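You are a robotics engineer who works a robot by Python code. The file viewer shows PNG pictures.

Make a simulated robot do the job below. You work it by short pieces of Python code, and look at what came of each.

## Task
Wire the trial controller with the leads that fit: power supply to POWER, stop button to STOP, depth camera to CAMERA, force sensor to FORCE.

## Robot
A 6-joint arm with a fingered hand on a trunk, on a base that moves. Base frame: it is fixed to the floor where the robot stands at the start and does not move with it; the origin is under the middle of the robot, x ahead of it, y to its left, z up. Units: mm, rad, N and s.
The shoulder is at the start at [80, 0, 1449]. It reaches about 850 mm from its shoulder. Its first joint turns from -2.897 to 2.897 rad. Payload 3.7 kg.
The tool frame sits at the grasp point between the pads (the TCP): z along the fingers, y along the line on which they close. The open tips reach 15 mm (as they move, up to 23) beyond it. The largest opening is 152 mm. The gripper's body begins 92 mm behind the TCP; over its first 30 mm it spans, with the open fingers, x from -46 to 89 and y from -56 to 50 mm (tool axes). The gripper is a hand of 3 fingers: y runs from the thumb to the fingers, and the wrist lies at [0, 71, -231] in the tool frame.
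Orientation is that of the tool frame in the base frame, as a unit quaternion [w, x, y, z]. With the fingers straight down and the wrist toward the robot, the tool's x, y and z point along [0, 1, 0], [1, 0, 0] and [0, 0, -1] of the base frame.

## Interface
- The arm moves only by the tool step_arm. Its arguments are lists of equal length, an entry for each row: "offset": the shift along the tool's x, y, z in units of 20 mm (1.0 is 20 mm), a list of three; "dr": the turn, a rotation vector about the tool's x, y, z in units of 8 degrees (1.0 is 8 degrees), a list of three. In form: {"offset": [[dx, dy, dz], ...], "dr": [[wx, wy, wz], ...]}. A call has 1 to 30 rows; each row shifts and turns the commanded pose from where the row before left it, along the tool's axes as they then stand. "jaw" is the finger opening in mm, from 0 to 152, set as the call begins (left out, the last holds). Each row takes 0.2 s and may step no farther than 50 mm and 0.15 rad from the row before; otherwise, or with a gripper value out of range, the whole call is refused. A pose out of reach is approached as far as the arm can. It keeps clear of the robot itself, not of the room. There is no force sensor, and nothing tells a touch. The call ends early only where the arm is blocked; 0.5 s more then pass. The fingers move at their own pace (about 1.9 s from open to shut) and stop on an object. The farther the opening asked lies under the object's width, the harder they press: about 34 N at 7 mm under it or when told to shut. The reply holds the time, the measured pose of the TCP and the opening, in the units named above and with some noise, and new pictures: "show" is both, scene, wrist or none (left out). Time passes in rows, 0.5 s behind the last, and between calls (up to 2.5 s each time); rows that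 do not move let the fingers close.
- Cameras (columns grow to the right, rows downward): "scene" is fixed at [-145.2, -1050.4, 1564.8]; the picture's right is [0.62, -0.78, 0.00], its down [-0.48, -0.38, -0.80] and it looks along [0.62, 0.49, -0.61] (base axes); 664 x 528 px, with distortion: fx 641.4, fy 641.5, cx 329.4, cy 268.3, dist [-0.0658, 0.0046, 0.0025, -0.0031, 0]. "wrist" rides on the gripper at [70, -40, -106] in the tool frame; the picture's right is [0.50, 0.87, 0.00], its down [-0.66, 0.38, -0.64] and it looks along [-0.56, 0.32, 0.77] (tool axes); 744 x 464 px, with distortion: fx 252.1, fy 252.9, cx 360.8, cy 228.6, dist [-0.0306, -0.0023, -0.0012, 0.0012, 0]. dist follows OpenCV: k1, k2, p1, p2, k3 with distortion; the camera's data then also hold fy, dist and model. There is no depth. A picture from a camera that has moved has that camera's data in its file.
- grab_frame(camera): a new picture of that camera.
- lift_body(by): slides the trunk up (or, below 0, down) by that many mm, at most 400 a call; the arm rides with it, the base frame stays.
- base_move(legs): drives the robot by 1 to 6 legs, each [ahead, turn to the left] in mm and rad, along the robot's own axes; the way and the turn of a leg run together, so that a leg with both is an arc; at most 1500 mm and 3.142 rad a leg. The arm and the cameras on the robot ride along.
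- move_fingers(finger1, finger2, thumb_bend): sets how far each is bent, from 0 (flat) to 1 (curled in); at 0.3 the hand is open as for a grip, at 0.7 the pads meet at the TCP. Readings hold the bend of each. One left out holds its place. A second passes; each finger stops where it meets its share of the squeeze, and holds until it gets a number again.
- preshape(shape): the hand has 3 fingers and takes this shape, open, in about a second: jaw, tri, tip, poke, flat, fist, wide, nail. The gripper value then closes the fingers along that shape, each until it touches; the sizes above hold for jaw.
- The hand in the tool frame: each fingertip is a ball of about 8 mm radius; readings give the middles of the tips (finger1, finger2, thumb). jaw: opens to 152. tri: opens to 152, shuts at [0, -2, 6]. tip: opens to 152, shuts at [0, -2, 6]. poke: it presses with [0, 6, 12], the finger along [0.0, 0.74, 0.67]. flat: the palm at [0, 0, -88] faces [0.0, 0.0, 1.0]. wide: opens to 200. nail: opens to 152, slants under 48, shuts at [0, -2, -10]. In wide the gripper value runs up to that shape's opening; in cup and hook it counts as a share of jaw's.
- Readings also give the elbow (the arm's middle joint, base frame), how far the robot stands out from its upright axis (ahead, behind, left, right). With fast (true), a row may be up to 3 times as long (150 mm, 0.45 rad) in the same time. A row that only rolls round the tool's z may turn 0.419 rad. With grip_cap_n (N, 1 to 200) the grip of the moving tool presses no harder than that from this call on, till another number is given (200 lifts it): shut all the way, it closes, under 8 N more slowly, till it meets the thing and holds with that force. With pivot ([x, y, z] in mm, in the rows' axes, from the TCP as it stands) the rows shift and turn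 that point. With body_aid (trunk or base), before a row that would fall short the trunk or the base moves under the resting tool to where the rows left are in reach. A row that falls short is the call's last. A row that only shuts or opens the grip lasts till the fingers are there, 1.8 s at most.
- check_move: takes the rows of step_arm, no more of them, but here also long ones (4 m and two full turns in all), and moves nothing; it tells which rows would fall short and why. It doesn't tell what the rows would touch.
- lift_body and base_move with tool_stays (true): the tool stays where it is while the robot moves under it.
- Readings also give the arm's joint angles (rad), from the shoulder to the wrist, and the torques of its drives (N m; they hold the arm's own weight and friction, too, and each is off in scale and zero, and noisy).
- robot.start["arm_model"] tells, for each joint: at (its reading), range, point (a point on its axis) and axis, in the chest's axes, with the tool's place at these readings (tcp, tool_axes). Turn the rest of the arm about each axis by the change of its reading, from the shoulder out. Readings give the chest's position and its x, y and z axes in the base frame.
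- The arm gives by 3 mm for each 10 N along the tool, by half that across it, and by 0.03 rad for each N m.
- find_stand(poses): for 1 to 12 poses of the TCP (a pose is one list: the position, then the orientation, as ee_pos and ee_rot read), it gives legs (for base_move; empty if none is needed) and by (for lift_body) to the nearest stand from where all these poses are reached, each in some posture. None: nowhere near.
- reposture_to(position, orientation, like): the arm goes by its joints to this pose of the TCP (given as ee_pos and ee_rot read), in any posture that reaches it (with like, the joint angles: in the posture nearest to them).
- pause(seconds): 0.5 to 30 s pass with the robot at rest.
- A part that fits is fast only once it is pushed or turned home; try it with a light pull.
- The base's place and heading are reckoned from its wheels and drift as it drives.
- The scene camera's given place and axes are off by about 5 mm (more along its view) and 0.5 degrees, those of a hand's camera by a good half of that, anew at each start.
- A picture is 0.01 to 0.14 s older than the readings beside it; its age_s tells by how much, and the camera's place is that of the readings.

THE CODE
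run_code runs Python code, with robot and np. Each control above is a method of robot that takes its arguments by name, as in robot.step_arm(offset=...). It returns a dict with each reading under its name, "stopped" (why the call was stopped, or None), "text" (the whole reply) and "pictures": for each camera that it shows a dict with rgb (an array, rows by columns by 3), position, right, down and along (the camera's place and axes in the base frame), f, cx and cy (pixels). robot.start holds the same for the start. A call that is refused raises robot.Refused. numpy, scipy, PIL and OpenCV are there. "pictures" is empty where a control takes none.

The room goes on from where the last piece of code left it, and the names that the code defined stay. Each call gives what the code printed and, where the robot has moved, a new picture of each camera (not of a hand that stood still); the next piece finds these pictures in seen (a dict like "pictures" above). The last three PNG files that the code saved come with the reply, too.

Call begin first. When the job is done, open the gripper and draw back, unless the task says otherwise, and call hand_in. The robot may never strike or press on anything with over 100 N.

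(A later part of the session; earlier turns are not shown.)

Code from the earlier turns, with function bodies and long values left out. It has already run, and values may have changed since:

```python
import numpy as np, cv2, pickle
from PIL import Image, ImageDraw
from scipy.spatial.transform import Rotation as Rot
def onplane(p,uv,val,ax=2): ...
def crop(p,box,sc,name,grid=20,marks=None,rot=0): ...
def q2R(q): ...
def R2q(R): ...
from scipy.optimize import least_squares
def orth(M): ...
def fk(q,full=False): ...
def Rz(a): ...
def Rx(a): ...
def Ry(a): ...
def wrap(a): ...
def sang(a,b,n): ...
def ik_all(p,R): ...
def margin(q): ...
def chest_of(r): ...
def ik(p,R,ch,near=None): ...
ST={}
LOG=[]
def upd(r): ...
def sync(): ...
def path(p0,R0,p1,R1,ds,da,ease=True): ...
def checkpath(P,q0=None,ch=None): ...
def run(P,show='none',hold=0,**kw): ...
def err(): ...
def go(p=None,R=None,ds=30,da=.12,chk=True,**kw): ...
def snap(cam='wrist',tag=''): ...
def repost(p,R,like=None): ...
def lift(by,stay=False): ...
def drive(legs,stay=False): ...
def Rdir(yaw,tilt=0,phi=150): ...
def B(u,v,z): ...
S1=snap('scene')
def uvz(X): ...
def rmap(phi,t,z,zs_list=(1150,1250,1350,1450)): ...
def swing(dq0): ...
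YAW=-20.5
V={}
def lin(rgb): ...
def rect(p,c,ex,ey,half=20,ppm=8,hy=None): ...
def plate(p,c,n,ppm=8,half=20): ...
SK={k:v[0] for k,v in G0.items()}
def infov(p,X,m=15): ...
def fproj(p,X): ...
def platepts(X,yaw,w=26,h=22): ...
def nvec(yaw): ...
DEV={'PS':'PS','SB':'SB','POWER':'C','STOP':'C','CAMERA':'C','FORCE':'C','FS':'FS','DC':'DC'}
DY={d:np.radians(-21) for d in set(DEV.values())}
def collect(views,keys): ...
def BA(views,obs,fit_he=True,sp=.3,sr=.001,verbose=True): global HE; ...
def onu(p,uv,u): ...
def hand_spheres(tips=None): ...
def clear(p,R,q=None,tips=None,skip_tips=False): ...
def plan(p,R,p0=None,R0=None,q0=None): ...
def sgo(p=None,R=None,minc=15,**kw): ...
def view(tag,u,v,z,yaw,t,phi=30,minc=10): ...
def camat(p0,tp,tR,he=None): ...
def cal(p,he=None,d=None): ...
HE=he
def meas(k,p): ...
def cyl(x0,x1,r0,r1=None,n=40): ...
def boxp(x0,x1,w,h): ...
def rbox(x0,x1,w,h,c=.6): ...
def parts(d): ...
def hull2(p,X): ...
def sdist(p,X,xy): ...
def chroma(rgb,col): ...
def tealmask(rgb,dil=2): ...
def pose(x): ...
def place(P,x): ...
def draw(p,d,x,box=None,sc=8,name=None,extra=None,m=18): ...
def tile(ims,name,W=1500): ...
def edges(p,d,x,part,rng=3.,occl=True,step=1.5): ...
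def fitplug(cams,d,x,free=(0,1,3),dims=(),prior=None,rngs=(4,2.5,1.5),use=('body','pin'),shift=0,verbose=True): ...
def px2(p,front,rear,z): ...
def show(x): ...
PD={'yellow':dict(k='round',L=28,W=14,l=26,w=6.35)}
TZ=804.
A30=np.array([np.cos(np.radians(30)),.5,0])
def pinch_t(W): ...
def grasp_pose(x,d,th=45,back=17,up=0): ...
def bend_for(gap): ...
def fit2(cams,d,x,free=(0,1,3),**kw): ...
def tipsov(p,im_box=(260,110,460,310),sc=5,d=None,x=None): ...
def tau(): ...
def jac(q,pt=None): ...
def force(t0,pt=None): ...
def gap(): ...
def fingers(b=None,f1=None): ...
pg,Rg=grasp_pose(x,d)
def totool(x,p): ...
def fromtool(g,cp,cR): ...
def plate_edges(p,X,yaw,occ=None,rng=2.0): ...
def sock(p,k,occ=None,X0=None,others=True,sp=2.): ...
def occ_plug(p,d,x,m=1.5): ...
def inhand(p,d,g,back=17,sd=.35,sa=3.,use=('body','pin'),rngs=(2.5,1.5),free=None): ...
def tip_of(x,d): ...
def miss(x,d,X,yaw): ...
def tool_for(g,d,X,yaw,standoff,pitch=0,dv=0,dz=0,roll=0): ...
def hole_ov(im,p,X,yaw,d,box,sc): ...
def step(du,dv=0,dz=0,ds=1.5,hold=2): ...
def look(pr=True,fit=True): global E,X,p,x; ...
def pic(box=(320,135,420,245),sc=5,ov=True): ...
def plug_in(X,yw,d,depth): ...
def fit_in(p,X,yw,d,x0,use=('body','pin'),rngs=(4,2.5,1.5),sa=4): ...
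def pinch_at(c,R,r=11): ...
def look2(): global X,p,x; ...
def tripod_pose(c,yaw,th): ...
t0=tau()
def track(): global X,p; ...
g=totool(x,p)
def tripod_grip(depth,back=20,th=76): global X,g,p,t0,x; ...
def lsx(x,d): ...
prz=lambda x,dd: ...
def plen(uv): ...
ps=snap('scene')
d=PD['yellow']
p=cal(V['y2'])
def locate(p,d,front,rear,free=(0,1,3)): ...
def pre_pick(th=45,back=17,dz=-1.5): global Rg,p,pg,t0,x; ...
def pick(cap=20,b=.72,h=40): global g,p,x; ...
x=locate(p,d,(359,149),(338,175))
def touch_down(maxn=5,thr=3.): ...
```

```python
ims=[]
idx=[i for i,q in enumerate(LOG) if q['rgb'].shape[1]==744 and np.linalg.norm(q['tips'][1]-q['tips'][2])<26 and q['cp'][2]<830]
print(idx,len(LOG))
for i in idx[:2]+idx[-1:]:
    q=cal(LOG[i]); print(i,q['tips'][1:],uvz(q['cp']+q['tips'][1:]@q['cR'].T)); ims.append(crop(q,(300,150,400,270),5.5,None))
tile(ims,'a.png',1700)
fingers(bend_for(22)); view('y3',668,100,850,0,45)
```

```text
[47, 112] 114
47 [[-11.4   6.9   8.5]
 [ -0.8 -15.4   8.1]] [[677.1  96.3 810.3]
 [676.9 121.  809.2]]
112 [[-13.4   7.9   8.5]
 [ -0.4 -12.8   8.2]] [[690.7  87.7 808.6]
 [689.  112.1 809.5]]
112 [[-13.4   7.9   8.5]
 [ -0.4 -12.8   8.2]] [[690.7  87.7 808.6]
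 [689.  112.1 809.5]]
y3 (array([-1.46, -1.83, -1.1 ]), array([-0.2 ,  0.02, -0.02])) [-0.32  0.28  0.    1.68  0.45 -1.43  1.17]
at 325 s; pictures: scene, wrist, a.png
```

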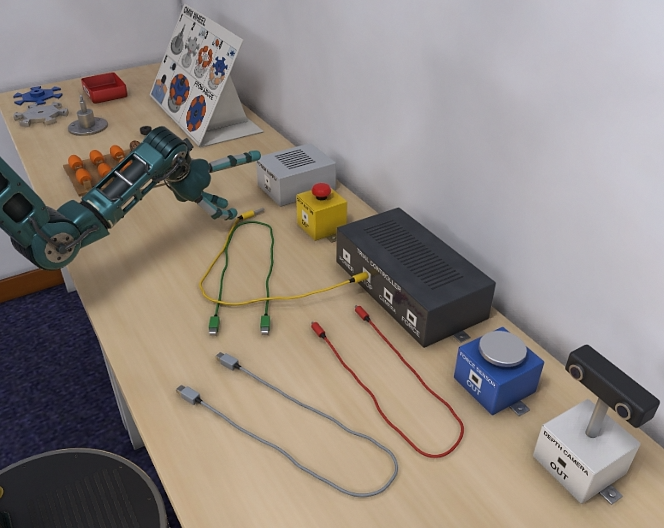

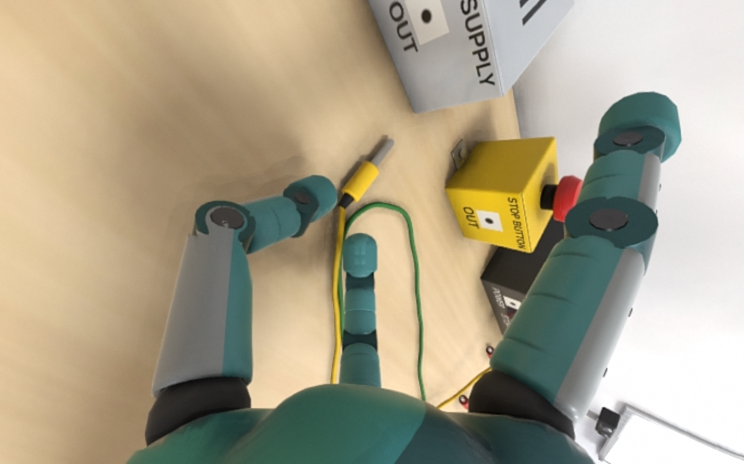

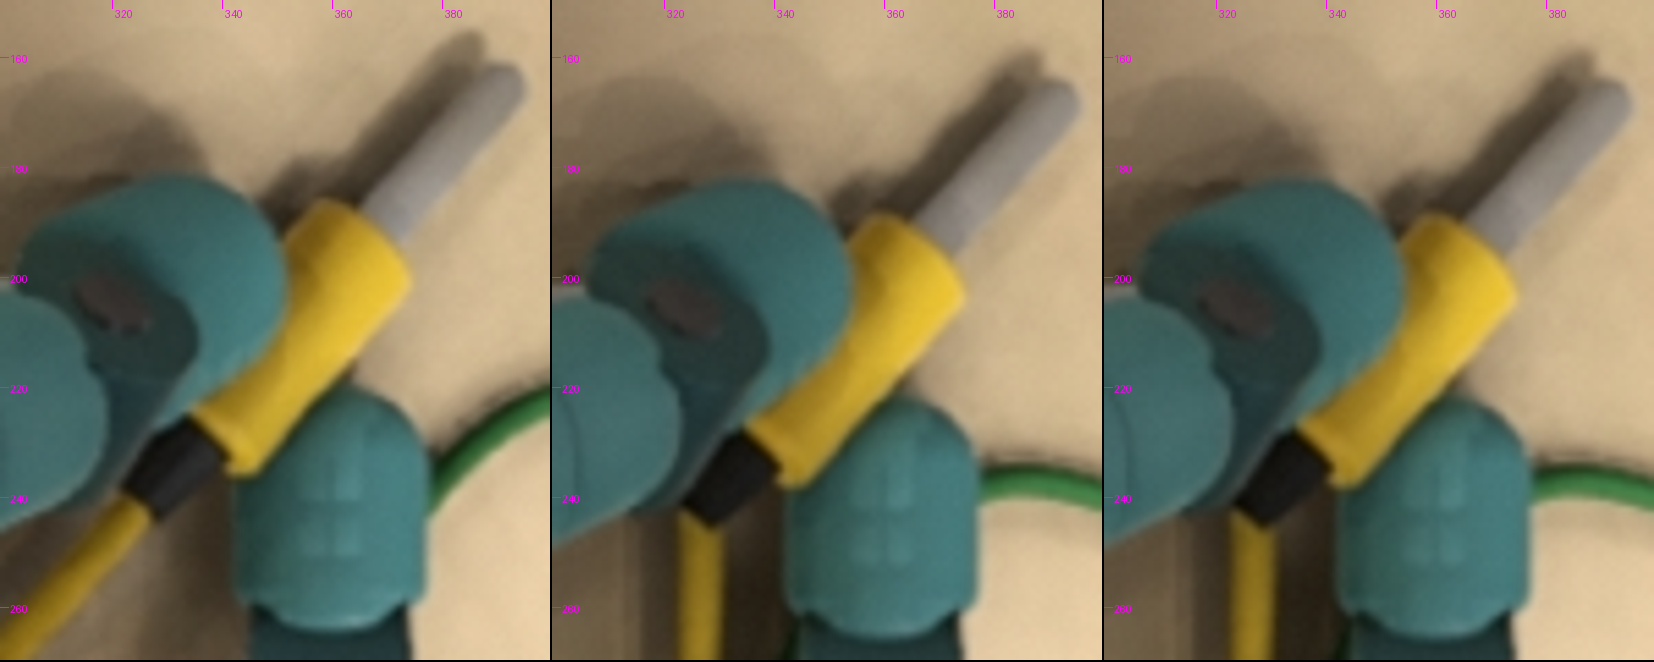

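```python
p=cal(V['y3']); x=locate(p,d,(369,168),(350,194))
pre_pick(back=14.5); touch_down(thr=4)
ims=[]
go(hold=1,grip_cap_n=12); fingers(.70); upd(robot.pause(seconds=.6)); p=cal(snap()); print(gap(),ST['r']['fingertips'],force(t0))
x,_,_,_=fitplug([p],d,x,free=(0,1,3),rngs=(3,2,1.5)); print(show(x)); g=totool(x,p); ims.append(draw(p,d,x,(310,150,400,260),4.5))
for h in (2,2,4):
    go(ST['cp']+[0,0,h],ds=1.5,hold=1); p=cal(snap()); xg=fromtool(g,p['cp'],p['cR']); print(gap(),ST['r']['fingertips'],force(t0)); ims.append(draw(p,d,xg,(310,150,400,260),4.5))
tile(ims,'a.png',1700)
```

```text
fit n [[59, 43]] med res 0.07 px
[717.5  95.8 810.7] yaw 5.2 pitch 0.0 roll 0.0
  fit n [[57, 50]] med res 0.11 px
[715.8  96.2 810.7] yaw 5.5 pitch 0.0 roll 0.0
[-0.7 -0.2  0.5] [-1.7 -1.   3.7] 14.9
  fit n [[41, 52]] med res 0.11 px
[715.6  98.2 810.7] yaw 6.6 pitch 0.0 roll 0.0
  z -2.3 [0.5 0.3 2.5] 14.5
  z -3.1 [-0.5  0.7  3.6] 13.7
  z -3.9 [-0.5  0.8  4.4] 11.4
8.9 [[99.8, 57.0, -11.9], [-16.6, 9.1, 6.3], [0.4, -9.1, 6.3]] [-0.3  2.3  4.9]
  fit n [[15, 42]] med res 0.70 px
[714.   95.9 810.7] yaw 9.3 pitch 0.0 roll 0.0
8.9 [[99.8, 57.0, -11.9], [-16.6, 9.1, 6.3], [0.4, -9.1, 6.3]] [-0.6  1.8  4.4]
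9.4 [[99.8, 57.0, -11.9], [-17.8, 10.7, 7.8], [0.7, -6.1, 3.3]] [-1.   1.   3.6]
9.7 [[99.8, 57.0, -11.9], [-14.0, 8.4, 7.0], [0.2, -13.0, 8.0]] [ 0.8  0.4 -1.8]
at 342 s; pictures: scene, wrist, a.png
```

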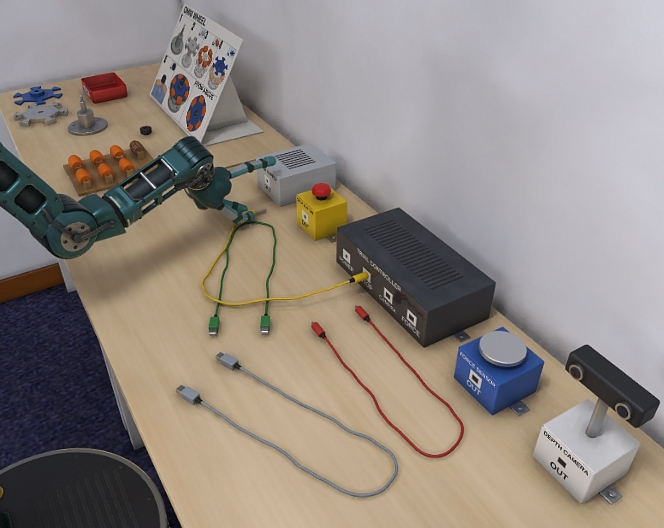

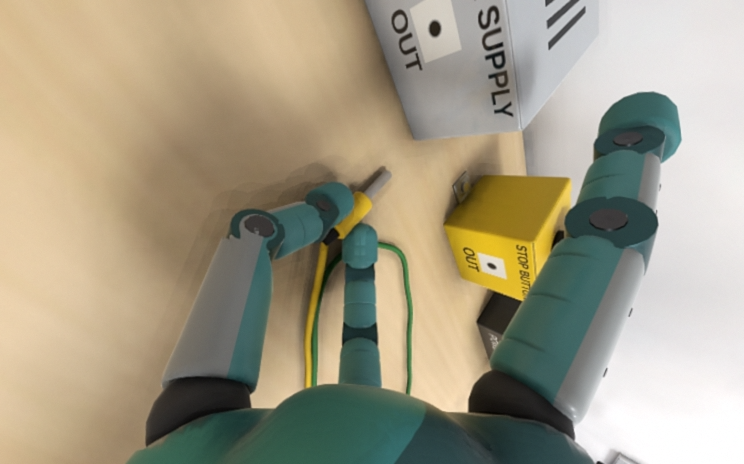

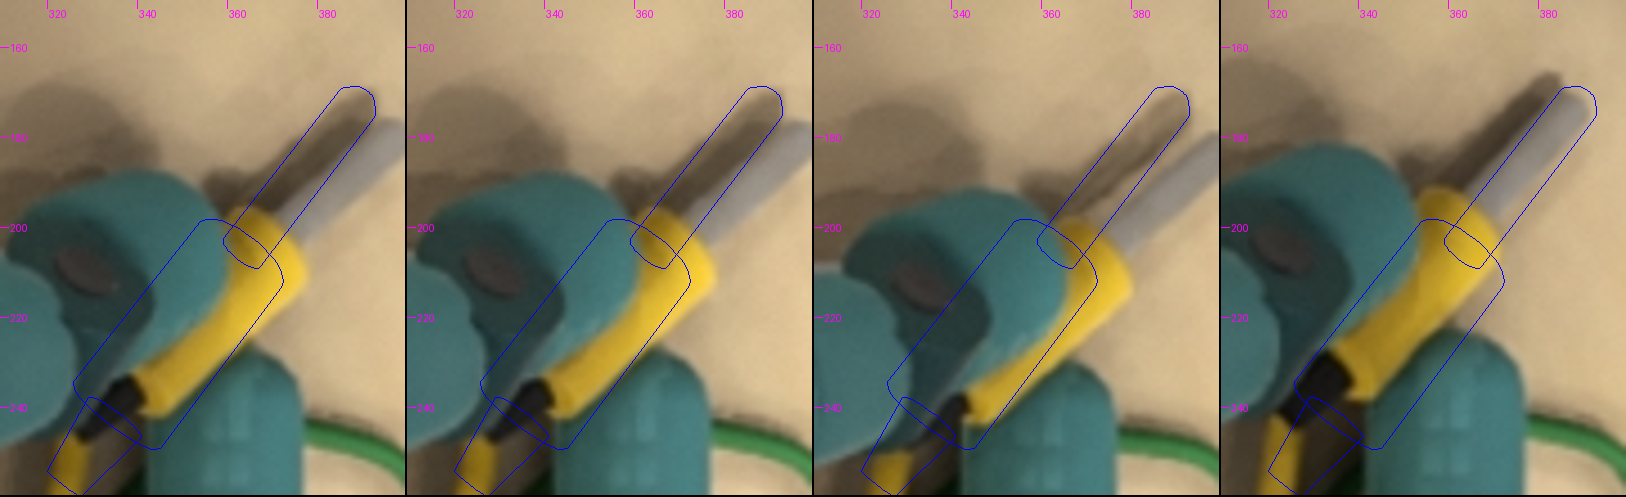

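```python
ims=[]
for h in (8,25):
    go(ST['cp']+[0,0,h],ds=3,hold=2); p=cal(snap()); print(gap(),ST['r']['fingertips'])
    c=p['cp']+p['cR']@np.mean(p['tips'][1:],0); hd=np.arctan2(*(p['cR']@A30)[[1,0]])
    if h==8: g=totool(np.r_[c+nvec(hd)*15,hd,0,0],p)
    x,E=inhand(p,d,g,back=15,sd=1.,sa=8,use=('body',),rngs=(6,4,2.5)); g=totool(x,p)
    x,E=inhand(p,d,g,back=15,sd=1.,sa=8,rngs=(4,2.5,1.5,1.5)); g=totool(x,p); print(show(x),uvz(c),uvz(place(np.array([[-15,0,0.]]),x)[0]),[len(e) for e in E]); ims.append(draw(p,d,x,(310,140,410,260),6))
tile(ims,'a.png',1700)
```

```text
4.3 [[99.8, 57.0, -11.9], [-12.1, 7.0, 6.0], [0.4, -9.0, 6.1]]
[717.9  94.8 824.5] yaw 5.5 pitch 4.6 roll 0.0 [703.4  93.1 826.2] [703.   93.5 823.3] [1, 18]
3.4 [[99.8, 57.0, -11.9], [-10.9, 6.8, 6.1], [0.4, -9.0, 6.1]]
[716.2  87.1 850. ] yaw -24.3 pitch 6.5 roll 0.0 [703.7  93.5 851.5] [702.6  93.3 848.3] [8, 0]
at 346 s; pictures: scene, wrist, a.png
```

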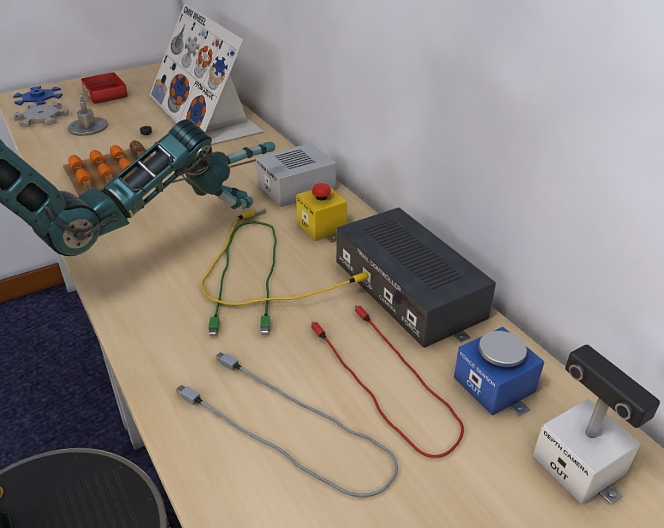

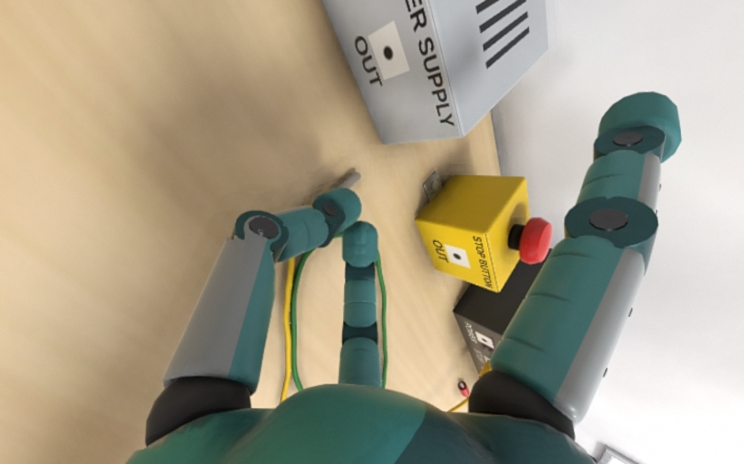

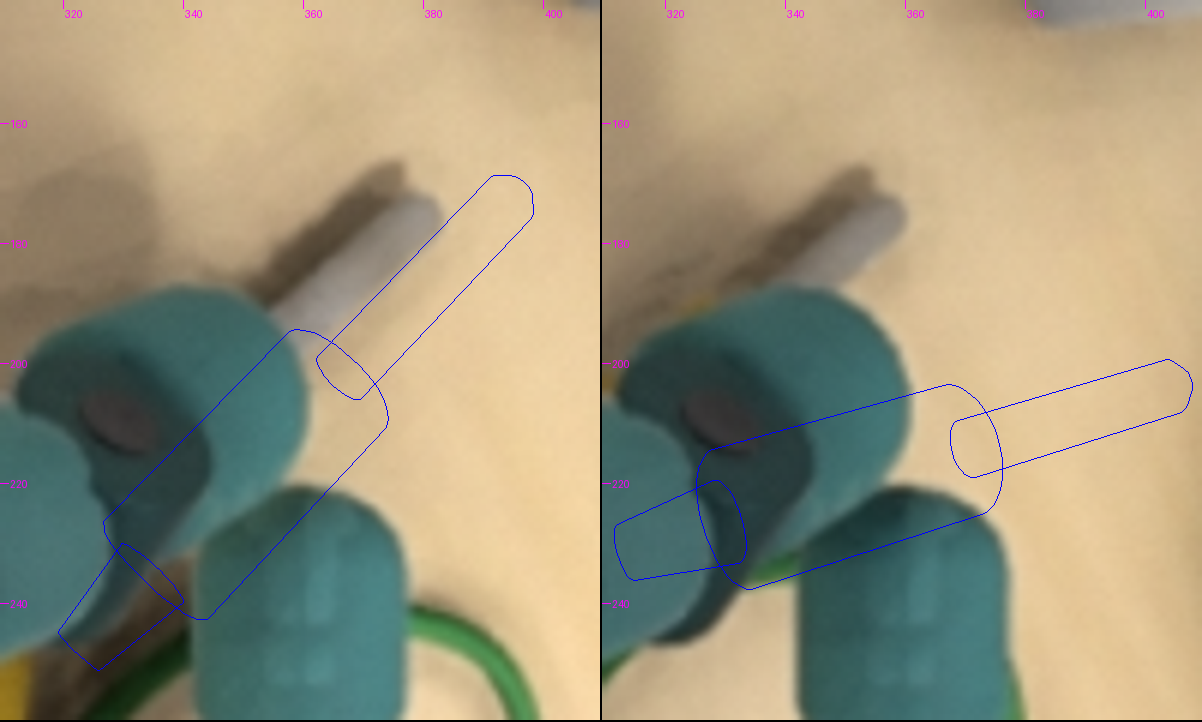

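```python
ims=[]
def rel(q,x):
    t,R=pose(x); T=q['cp']+q['tips'][1:]@q['cR'].T; return ((T-t)@R).round(1).tolist()
n=len(LOG)
for i,fr,re in ((47,(366,193),(335,228)),(48,(366,193),(335,228)),(112,(365,196),(335,230)),(n-7,(363,200),(333,234)),(n-6,(371,203),(335,234)),(n-4,(372,205),(335,237)),(n-3,(363,198),(330,231))):
    q=cal(LOG[i]); z=810.7 if i!=48 else 819
    x0=px2(q,fr,re,z); x1,_,_,_=fitplug([q],d,x0,free=(0,1,3),rngs=(4,3),use=('body',),verbose=False); x1,_,_,E=fitplug([q],d,x1,free=(0,1,2,3,4),rngs=(4,3,2,1.5),verbose=False)
    print(i,'hand z %.1f'%q['cp'][2],show(x1),'tips in plug frame',rel(q,x1)); ims.append(draw(q,d,x1,(310,150,405,260),4.2))
tile(ims,'a.png',1700)
```

```text
47 hand z 820.8 [693.8 109.5 810.9] yaw -3.1 pitch -0.5 roll 0.0 tips in plug frame [[-15.8, -14.2, -0.7], [-17.5, 10.4, -1.9]]
48 hand z 830.3 [694.3 109.2 819.1] yaw -2.1 pitch -0.4 roll 0.0 tips in plug frame [[-16.6, -13.6, 0.6], [-17.8, 11.0, -0.5]]
112 hand z 820.0 [705.4 103.7 810.1] yaw 4.4 pitch -0.6 roll 0.0 tips in plug frame [[-15.7, -15.0, -1.6], [-15.7, 9.5, -0.8]]
116 hand z 820.8 [715.5  98.3 810.9] yaw 6.2 pitch -0.6 roll 0.0 tips in plug frame [[-14.4, -16.9, -0.5], [-14.7, 13.9, -0.3]]
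117 hand z 818.4 [718.5  92.7 809.6] yaw -2.8 pitch -0.4 roll 0.0 tips in plug frame [[-15.8, -14.9, -2.7], [-15.5, 9.7, 1.3]]
119 hand z 822.4 [719.8  89.5 812.4] yaw -3.1 pitch 0.5 roll 0.0 tips in plug frame [[-16.2, -13.7, -2.5], [-17.5, 10.2, 6.1]]
120 hand z 826.4 [718.7  95.6 813. ] yaw -0.0 pitch -5.4 roll 0.0 tips in plug frame [[-15.3, -15.0, 1.5], [-16.0, 10.7, 1.8]]
at 346 s; pictures: a.png
```

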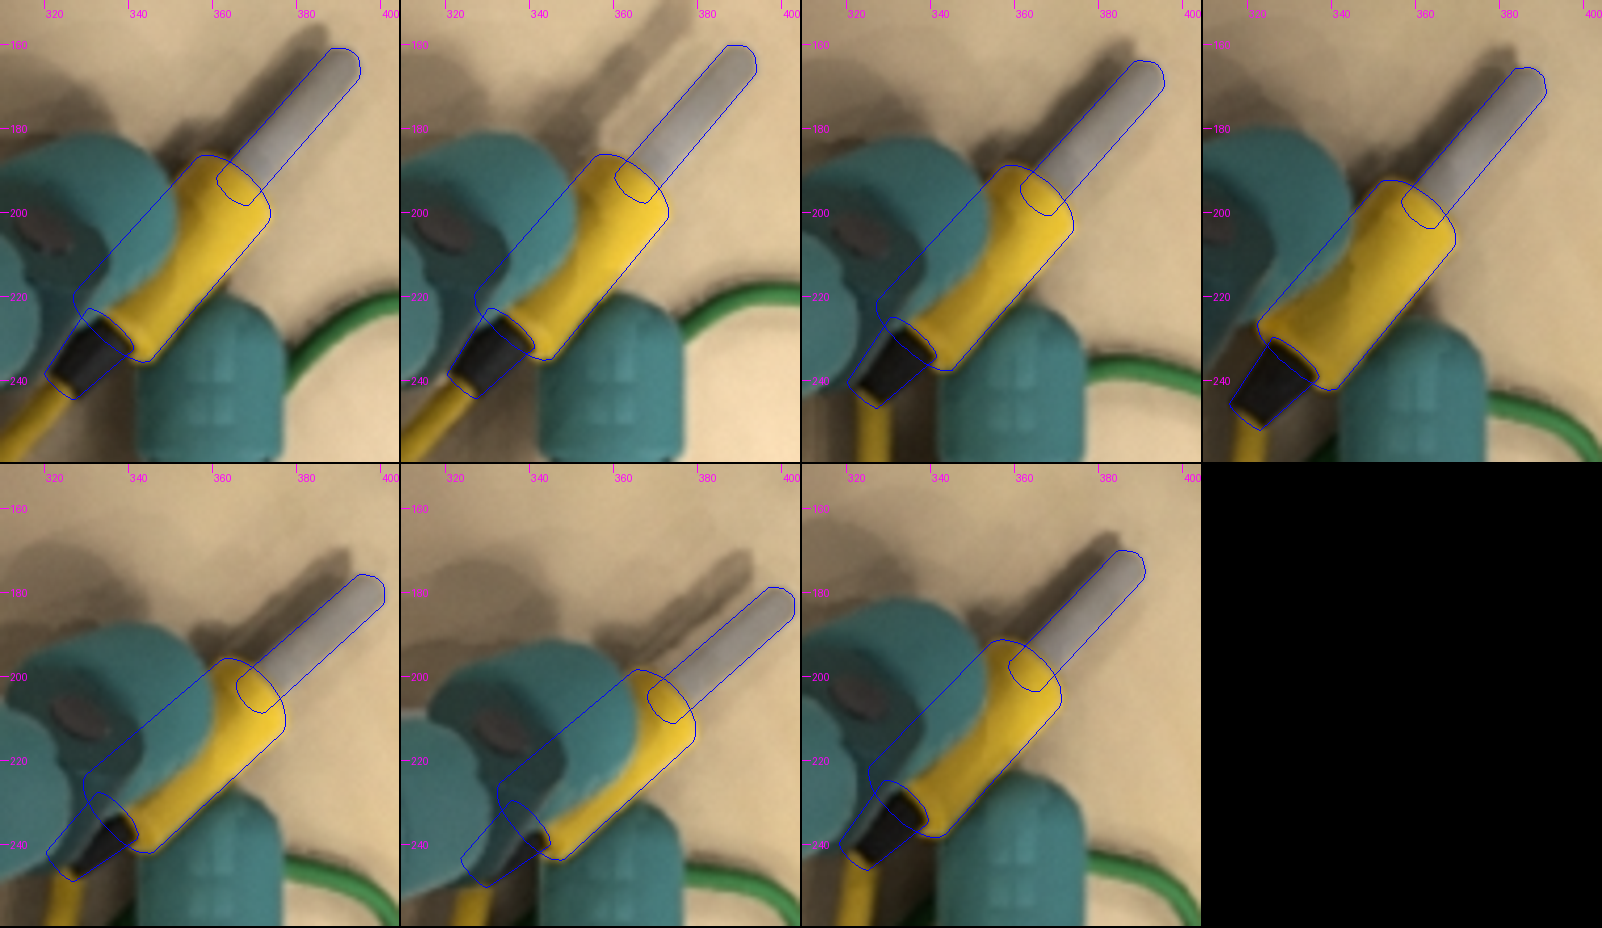

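```python
fingers(.45,.3)
V2={}
def view2(tag,u,v,z,yaw,t,phi=30,minc=10):
    sgo(B(u,v,z),Rdir(YAW+yaw,t,phi),hold=3,minc=minc); V2[tag]=snap(tag=tag)
sgo(B(650,20,900),Rdir(YAW,55,0))
for i,c in enumerate([(660,-60,900,0,60,0),(660,-130,900,0,60,0),(660,-200,900,0,60,0),(660,-270,900,0,60,0),(660,-330,900,0,60,0),(600,-300,930,0,60,0),(600,-220,930,0,60,0),
   (690,-220,880,0,65,-30),(690,-290,880,0,65,-30),(640,-250,885,-10,65,-30),(690,-290,885,10,55,15),(680,-230,885,15,50,30),(680,-170,885,15,50,30),(660,-150,885,0,45,55),(690,-90,885,20,50,30),(680,-20,885,20,50,30),(680,50,885,20,50,30),(680,130,885,20,50,30),(680,110,885,0,65,-20),(680,40,885,0,65,-20),(680,-30,885,0,65,-20)]):
    try: view2('m%d'%i,*c)
    except RuntimeError as e: print(i,c,e)
Image.fromarray(np.vstack([np.hstack([list(V2.values())[min(len(V2)-1,5*j+i)]['rgb'][::2,::2] for i in range(5)]) for j in range(4)])).save('a.png')
```

```text
13 (660, -150, 885, 0, 45, 55) unsafe None
at 385 s; pictures: scene, wrist, a.png
```

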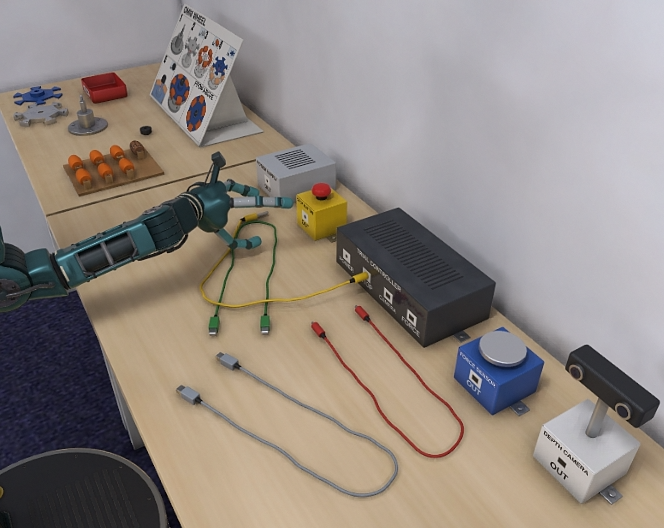

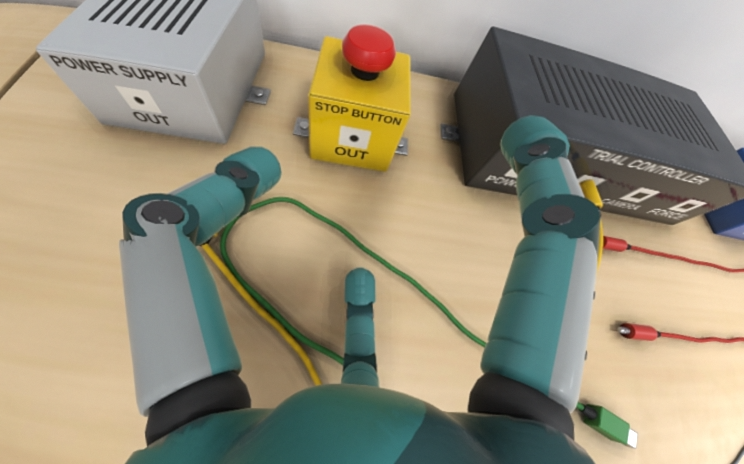

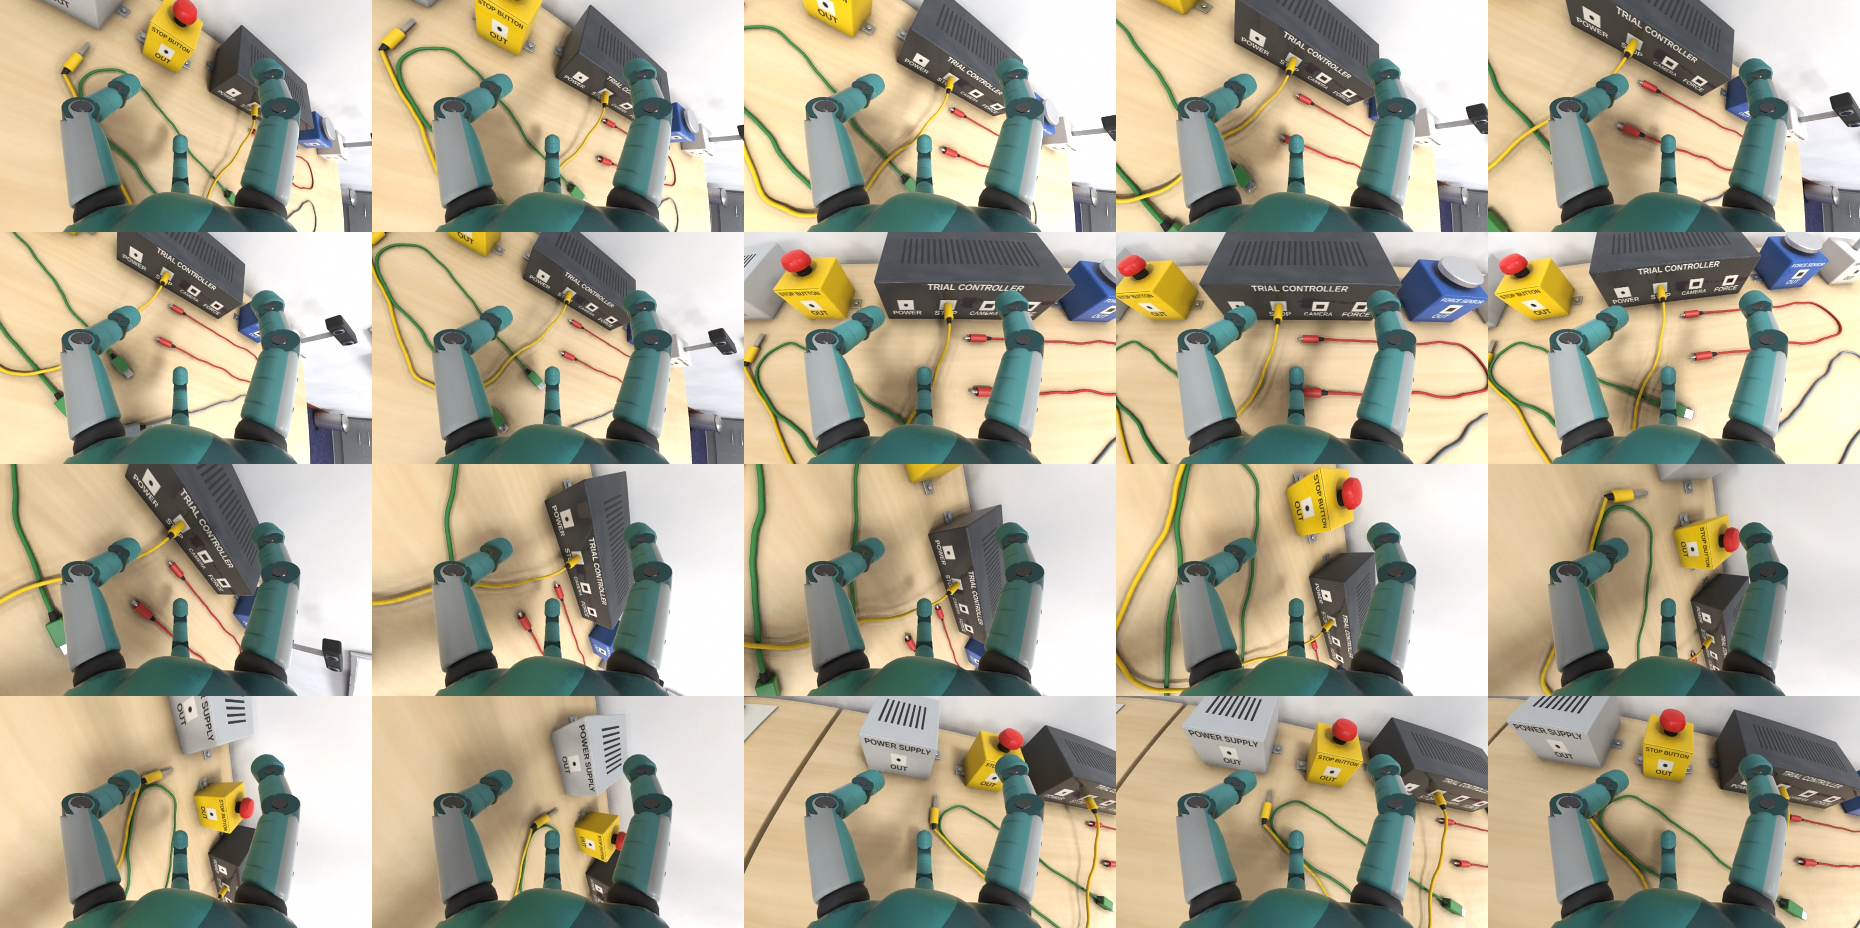

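```python
def collect2(views,keys):
    obs=[]
    for t,p in views.items():
        pc=cal(p); 
        if 'teal' not in p: p['teal']=tealmask(p['rgb'],1)
        for k in keys:
            X=SK[k]; n=nvec(DY[DEV[k]]); dv=X-pc['position']; dist=np.linalg.norm(dv)
            if not infov(pc,X) or dist>330 or dv@n/dist<.3: continue
            uv=np.round(fproj(pc,platepts(X,DY[DEV[k]],30,26))).astype(int); uv=np.clip(uv,0,[743,463])
            if p['teal'][uv[:,1],uv[:,0]].any(): continue
            dd=plate(pc,X,n)
            if dd is None or 'corners' not in dd: 
                if dd is not None and k in('PS','DC'): obs.append((t,k,dd['hole'][None],dd))
                continue
            obs.append((t,k,np.vstack([dd['hole'],dd['corners']]),dd))
    return obs
V1={t:V[t] for t in V if t[0] in 'psckt'}
obs=collect2(V1,['PS','SB','POWER','STOP','CAMERA','FORCE'])+collect2(V2,['PS','SB','POWER','CAMERA','FORCE']); print(len(obs))
VV={**V1,**V2}; ts=sorted({o[0] for o in obs}); co=['POWER','STOP','CAMERA','FORCE']
def un(y):
    he=y[:6]; yc=y[6]; c0=y[7:10]; sp=y[10]; ex=np.array([np.sin(yc),-np.cos(yc),0]); S={k:c0+ex*sp*i for i,k in enumerate(co)}
    S['SB']=y[11:14];S['PS']=y[14:17]; Y={'C':yc,'SB':y[17],'PS':y[18]}; return he,S,Y,y[19:21],y[21:33].reshape(2,6),dict(zip(ts,y[33:].reshape(-1,6)))
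c00=B(750,-100,840)
def camv(t,he,SS,Dv):
    q=dict(VV[t]); s_=SS[int(t in V2)]; M=Rot.from_rotvec(s_[3:]).as_matrix(); q['cp']=c00+M@(q['cp']-c00)+s_[:3]; q['cR']=M@q['cR']; return cal(q,he,Dv[t])
def fBA(y,ret=False):
    he,S,Y,wh,SS,Dv=un(y); Cc={t:camv(t,he,SS,Dv) for t in ts}
    E=np.concatenate([(fproj(Cc[t],platepts(S[k],Y[DEV[k]],*wh)[:len(uv)])-uv).ravel() for t,k,uv,_ in obs])
    if ret: return E
    return np.r_[E/.2,he/np.r_[3,3,3,.006,.006,.006],np.ravel([Dv[t]/np.r_[.6,.6,.6,.0025,.0025,.0025] for t in ts]),SS[0]/np.r_[2,2,2,.004,.004,.004],SS[1]/np.r_[1e-3,1e-3,1e-3,.004,.004,.004],(Y['PS']-Y['C'])/.03,(Y['SB']-Y['C'])/.03]
y0=np.r_[HE,DY['C'],SK['POWER'],68.6,SK['SB'],SK['PS'],DY['SB'],DY['PS'],26,22,np.zeros(12+6*len(ts))]
sol=least_squares(fBA,y0,x_scale='jac',loss='soft_l1',f_scale=2); he,S,Y,wh,SS,Dv=un(sol.x); sd=np.sqrt(np.diag(np.linalg.inv(sol.jac.T@sol.jac)))
print('HE',he[:3],np.degrees(he[3:]),'sd',sd[:3],'old',HE[:3],np.degrees(HE[3:])); print('spacing',sol.x[10],sd[10],'plate',wh,'rms',fBA(sol.x,True).std())
for k_ in S: print(k_,uvz(S[k_]),np.degrees(Y[DEV[k_]]))
print(SS, np.array(list(Dv.values())).std(0))
for t,k_,uv,dd in obs:
    if k_ in('CAMERA','FORCE') and np.linalg.norm(S[k_]-VV[t]['position'])<220: print(t,k_,'%.2f %.2f'%(dd['w']*26/dd['size'][0],dd['h']*22/dd['size'][1]),round(np.linalg.norm(S[k_]-VV[t]['position'])))
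```

```text
76
HE [ 0.835 -2.631 -3.282] [ 0.075  0.059 -0.066] sd [0.42  0.469 0.715] old [-0.245 -2.375 -2.575] [ 0.062  0.284 -0.003]
spacing 69.93064035563881 0.12086974200627473 plate [26.317 22.544] rms 0.17851557340044222
POWER [ 781.9 -190.4  840. ] -21.036700192404236
STOP [ 780.7 -260.3  840. ] -21.036700192404236
CAMERA [ 779.6 -330.2  840. ] -21.036700192404236
FORCE [ 778.4 -400.1  840. ] -21.036700192404236
SB [784.2 -25.4 840.5] -21.139270320764915
PS [786.5 154.5 840.9] -21.036700192404236
[[-0.49   0.473 -0.534 -0.    -0.002  0.002]
 [ 0.    -0.     0.    -0.001  0.005 -0.002]] [0.372 0.506 0.502 0.001 0.001 0.002]
at 385 s; pictures: none, as the robot has not moved
```

```python
HE=he.copy(); SK.update(S); DY.update(Y); CSP=70.; PB=np.array([.27,.16,.27,.16]); TZ=802.4
C={t:camv(t,he,SS,Dv) if t in Dv else cal(VV[t]) for t in VV}
xx=px2(C['ps1'],(231,72),(175,83),809.4)
xx,dd,cams,E=fitplug([C[t] for t in ('ps1','ps2','k12','k8')],d,xx,free=(0,1,2,3,4),dims=('L','W','l','w'),shift=.4,rngs=(4,2.5,1.5)); print(lsx(xx,dd))
d=PD['yellow']=dict(k='round',L=27.9,W=13.9,l=29.4,w=6.2)
for i,fr,re in ((47,(366,193),(335,228)),(48,(366,193),(335,228)),(112,(365,196),(335,230)),(116,(363,200),(333,234)),(117,(371,203),(335,234)),(119,(372,205),(335,237)),(120,(363,198),(330,231))):
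    q=cal(LOG[i]); z=809.4 if i!=48 else 818
    x0=px2(q,fr,re,z); x1,_,_,_=fitplug([q],d,x0,free=(0,1,3),rngs=(4,3),use=('body',),verbose=False); x1,_,_,E=fitplug([q],d,x1,free=(0,1,2,3,4),rngs=(4,3,2,1.5),verbose=False)
    print(i,'hand z %.1f'%q['cp'][2],show(x1),'tips in plug frame',rel(q,x1))
for t,k_,uv,dd in obs:
    if k_ in('CAMERA','FORCE') and np.linalg.norm(S[k_]-VV[t]['position'])<260: print(t,k_,'%.2f %.2f'%(dd['w']*26.3/dd['size'][0],dd['h']*22.5/dd['size'][1]),round(np.linalg.norm(S[k_]-VV[t]['position'])))
```

```text
fit n [[86, 59], [83, 55], [99, 64], [55, 46]] med res 0.09 px
[697.2 194.6 808.9] yaw -2.5 pitch -0.2 roll 0.0 {'L': 27.12, 'W': 13.45, 'l': 28.9, 'w': 5.97}
47 hand z 820.8 [696.1 107.2 807.5] yaw -3.0 pitch -0.4 roll 0.0 tips in plug frame [[-18.3, -12.0, 2.6], [-20.0, 12.6, 1.5]]
48 hand z 830.3 [696.7 106.9 815.6] yaw -1.9 pitch -0.3 roll 0.0 tips in plug frame [[-19.1, -11.4, 4.0], [-20.3, 13.3, 2.9]]
112 hand z 820.0 [708.  101.8 806.7] yaw 4.5 pitch -0.5 roll 0.0 tips in plug frame [[-18.3, -12.8, 1.7], [-18.2, 11.7, 2.6]]
116 hand z 820.8 [718.   96.4 807.6] yaw 6.4 pitch -0.6 roll 0.0 tips in plug frame [[-16.7, -14.7, 2.7], [-17.0, 16.1, 3.0]]
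117 hand z 818.4 [721.2  90.5 806.2] yaw -2.7 pitch -0.3 roll 0.0 tips in plug frame [[-18.7, -12.8, 0.7], [-18.2, 11.8, 4.7]]
119 hand z 822.4 [722.4  87.4 809.3] yaw -3.0 pitch 0.4 roll 0.0 tips in plug frame [[-18.8, -11.7, 0.6], [-20.1, 12.2, 9.2]]
120 hand z 826.4 [721.4  93.6 809.5] yaw 0.1 pitch -5.4 roll 0.0 tips in plug frame [[-18.3, -12.9, 4.7], [-18.9, 12.8, 5.1]]
c2 CAMERA 12.81 9.17 234
c3 CAMERA 12.90 9.15 232
m4 CAMERA 13.05 9.21 249
m8 CAMERA 12.97 9.47 224
m10 CAMERA 13.01 9.05 234
at 385 s; pictures: none, as the robot has not moved
```

```python
d=PD['yellow']=dict(k='round',L=27.15,W=13.5,l=28.9,w=6.0)
sgo(B(660,60,880),Rdir(YAW,45,30)); fingers(bend_for(22),0.)
view('y4',668,95,848,0,45); p=cal(V['y4']); crop(p,(280,100,460,280),5,'a.png')
```

```text
y4 (array([ 0.06, -2.44,  0.6 ]), array([-0.17,  0.1 , -0.15])) [-0.3   0.27  0.    1.68  0.46 -1.43  1.16]
at 390 s; pictures: scene, wrist, a.png
```

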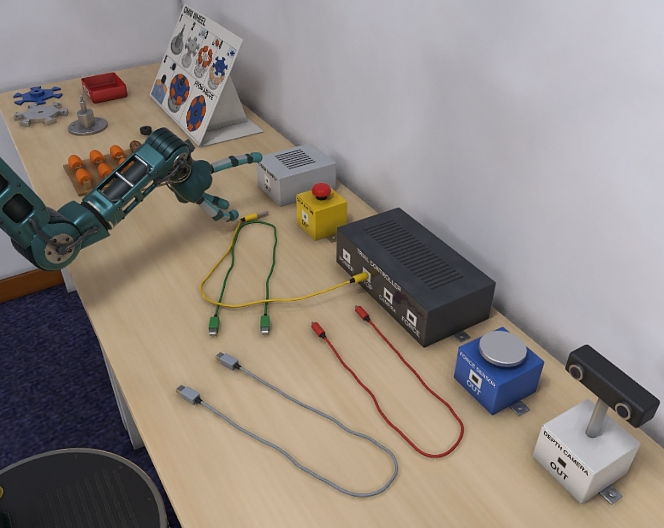

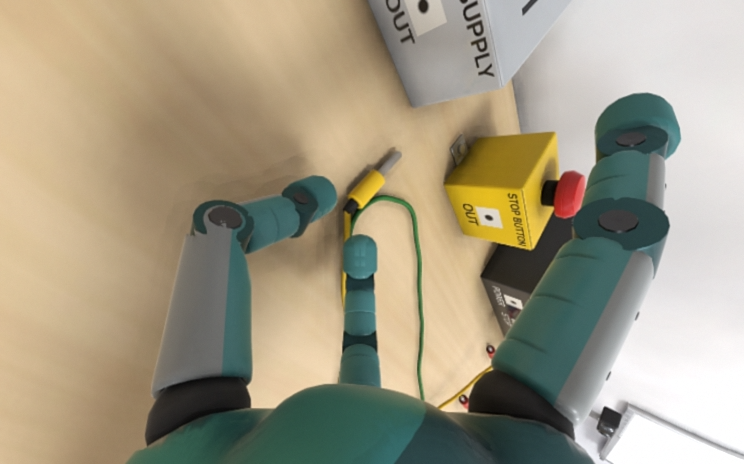

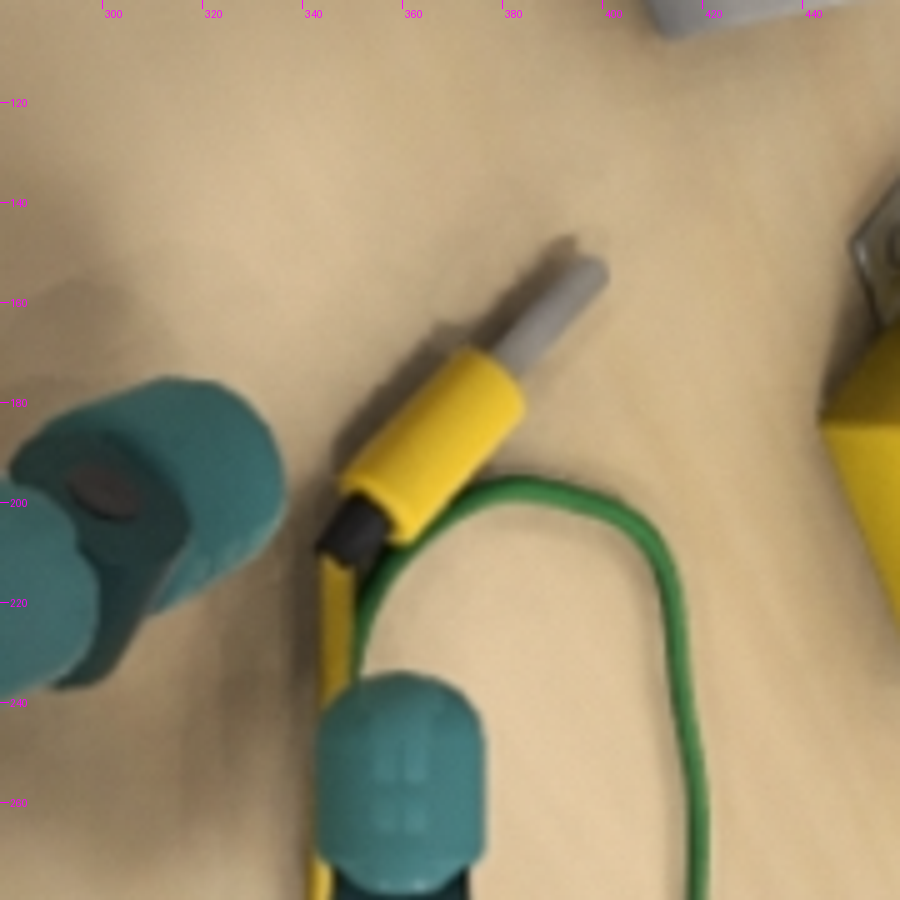

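```python
def grasp_pose(x,d,th=45,back=17,up=0):
    R=Rdir(np.degrees(x[3]),th,30); c=np.array(x[:3])-back*nvec(x[3]); c[2]=TZ+7.+up
    return c-R@pinch_t(d['W']-1),R
x=locate(p,d,(378,175),(355,202))
pg,Rg=grasp_pose(x,d,45,14)
sgo(pg+[0,0,25],Rg,ds=10,minc=4); go(pg+[0,0,10],Rg,ds=5); fingers(bend_for(13)); go(pg+[0,0,4.8],Rg,ds=2,hold=1); print(gap())
go(ST['cp']+B(-12,45,0),ds=3,hold=1); fingers(bend_for(22)); go(ST['cp']+B(-25,0,22),ds=6,hold=2)
p=cal(snap()); crop(p,(280,100,460,280),5,'a.png')
```

```text
fit n [[57, 40]] med res 0.10 px
[718.5  81.9 809.2] yaw -0.5 pitch 0.0 roll 0.0
15.0
at 402 s; pictures: scene, wrist, a.png
```

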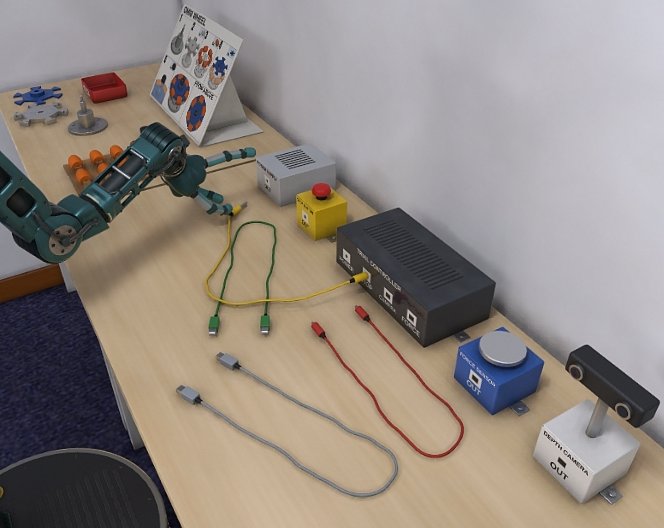

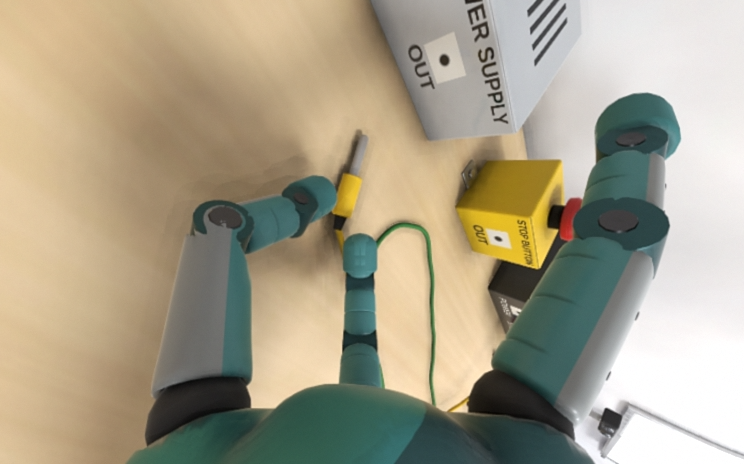

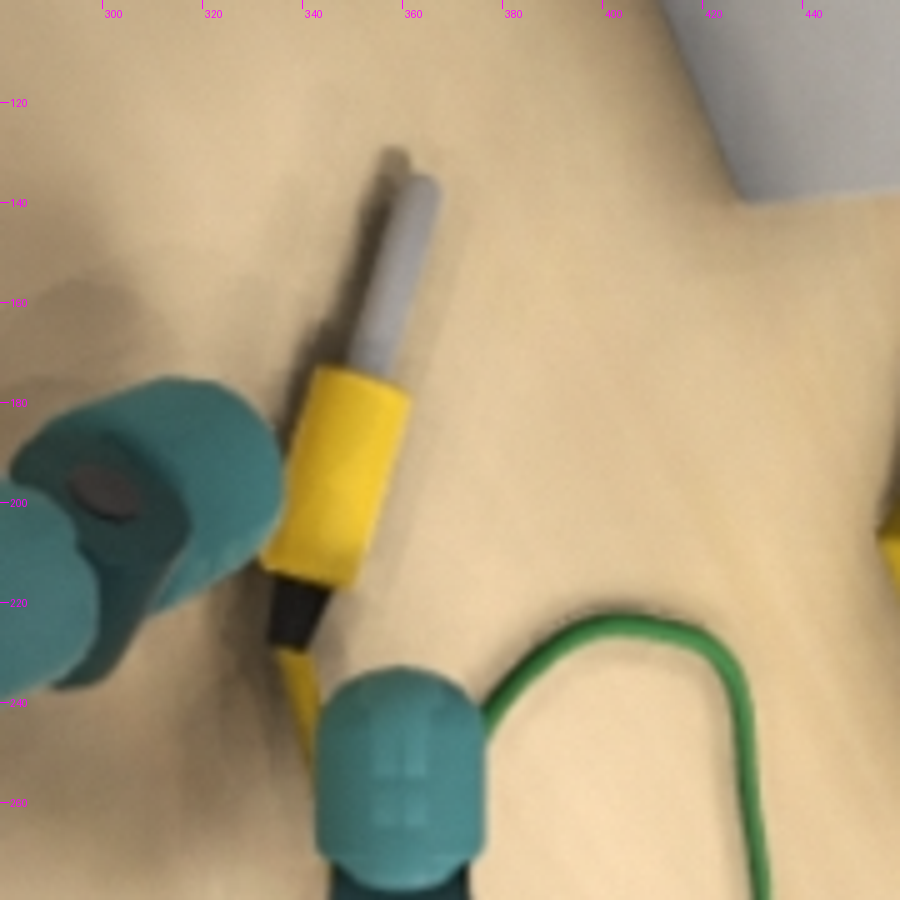

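```python
def halfh(d): return (d['W'] if d['k']=='round' else d['H'])/2
def gpose(x,d,th,back,up):
    R=Rdir(np.degrees(x[3]),th,30); c=np.array(x[:3])-back*nvec(x[3]); c[2]+=7.-halfh(d)+up
    return c-R@pinch_t(d['W']-1),R
def refit(x,sz=.7,rngs=(3,2,1.5),use=('body','pin')):
    z0=x[2]; x,_,_,E=fitplug([p],d,x,free=(0,1,2,3),prior=lambda a,b:(a[2]-z0)/sz,rngs=rngs,use=use,verbose=False); print(show(x),[len(e) for e in E[0]],'tips',rel(p,x)); return x
def pre_pick(th=45,back=16,up=.6,use=('body','pin')):
    global x,p,pg,Rg,t0
    pg,Rg=gpose(x,d,th,back,0)
    sgo(pg+[0,0,25],Rg,ds=10,minc=4); go(pg+[0,0,9],Rg,ds=5,hold=2); p=cal(snap())
    x=refit(x,rngs=(4,2.5,1.5),use=use); pg,Rg=gpose(x,d,th,back,0)
    go(pg+[0,0,7],Rg,hold=1); fingers(bend_for(d['W']+.3))
    go(pg+[0,0,3],Rg,ds=2,hold=1); t0=tau(); p=cal(snap()); x=refit(x,use=use); pg,Rg=gpose(x,d,th,back,0)
    go(pg+[0,0,up],Rg,ds=1.5,hold=2); print(force(t0),gap()); p=cal(snap()); x=refit(x,use=use)
    return draw(p,d,x,(305,145,410,260),4)
def squeeze(cap=8,b=.71,use=('body','pin')):
    global x,p,g
    go(hold=1,grip_cap_n=cap); fingers(b); upd(robot.pause(seconds=1.)); p=cal(snap()); print(gap(),ST['r']['fingertips'][1:],force(t0)); x=refit(x,rngs=(4,3,2,1.5),use=use); g=totool(x,p)
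    return draw(p,d,x,(305,145,410,260),4)
def rise(h,back=16,use=('body','pin'),ds=2):
    global x,p,g
    go(ST['cp']+[0,0,h],ds=ds,hold=2); p=cal(snap()); xg=fromtool(g,p['cp'],p['cR'])
    x,E=inhand(p,d,g,back=back,sd=.7,sa=5,rngs=(4,2.5,1.5),use=use); print(show(xg),'->',show(x),gap(),[len(e) for e in E],rel(p,x)); g=totool(x,p)
    return draw(p,d,x,(305,145,410,260),4)
x=locate(p,d,(352,177),(342,213))
ims=[pre_pick()]; ims.append(squeeze()); ims.append(rise(4)); ims.append(rise(8)); tile(ims,'a.png',1700)
```

```text
fit n [[48, 55]] med res 0.08 px
[700.9 130.  809.2] yaw 28.8 pitch 0.0 roll 0.0
[698.8 131.1 811.3] yaw 29.0 pitch 0.0 roll 0.0 [57, 53] tips [[-17.0, -23.1, 5.0], [-17.4, 19.1, 4.6]]
[698.8 131.9 811.2] yaw 29.5 pitch 0.0 roll 0.0 [42, 49] tips [[-17.8, -16.8, 2.4], [-17.8, 15.6, 2.2]]
[ 2.1  1.7 -2.4] 16.4
[697.9 132.3 811.2] yaw 30.4 pitch 0.0 roll 0.0 [45, 52] tips [[-16.9, -16.7, -0.1], [-16.6, 15.6, -0.2]]
8.1 [[-16.3, 8.7, 7.6], [-0.7, -9.7, 6.8]] [0.3 0.8 0.8]
[700.5 131.1 811.1] yaw 27.0 pitch 0.0 roll 0.0 [32, 50] tips [[-16.6, -14.9, -1.5], [-15.2, 8.9, 2.1]]
[700.5 131.1 815.1] yaw 27.0 pitch -0.0 roll 0.0 -> [700.7 130.7 814.5] yaw 25.2 pitch -2.1 roll 0.0 8.1 [31, 47] [[-16.1, -15.0, -1.4], [-15.6, 8.9, 2.2]]
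[700.7 130.7 822.5] yaw 25.2 pitch -2.1 roll 0.0 -> [700.7 130.7 822.4] yaw 25.1 pitch -2.1 roll 0.0 8.1 [32, 49] [[-16.1, -15.0, -1.3], [-15.6, 8.9, 2.3]]
at 414 s; pictures: scene, wrist, a.png
```

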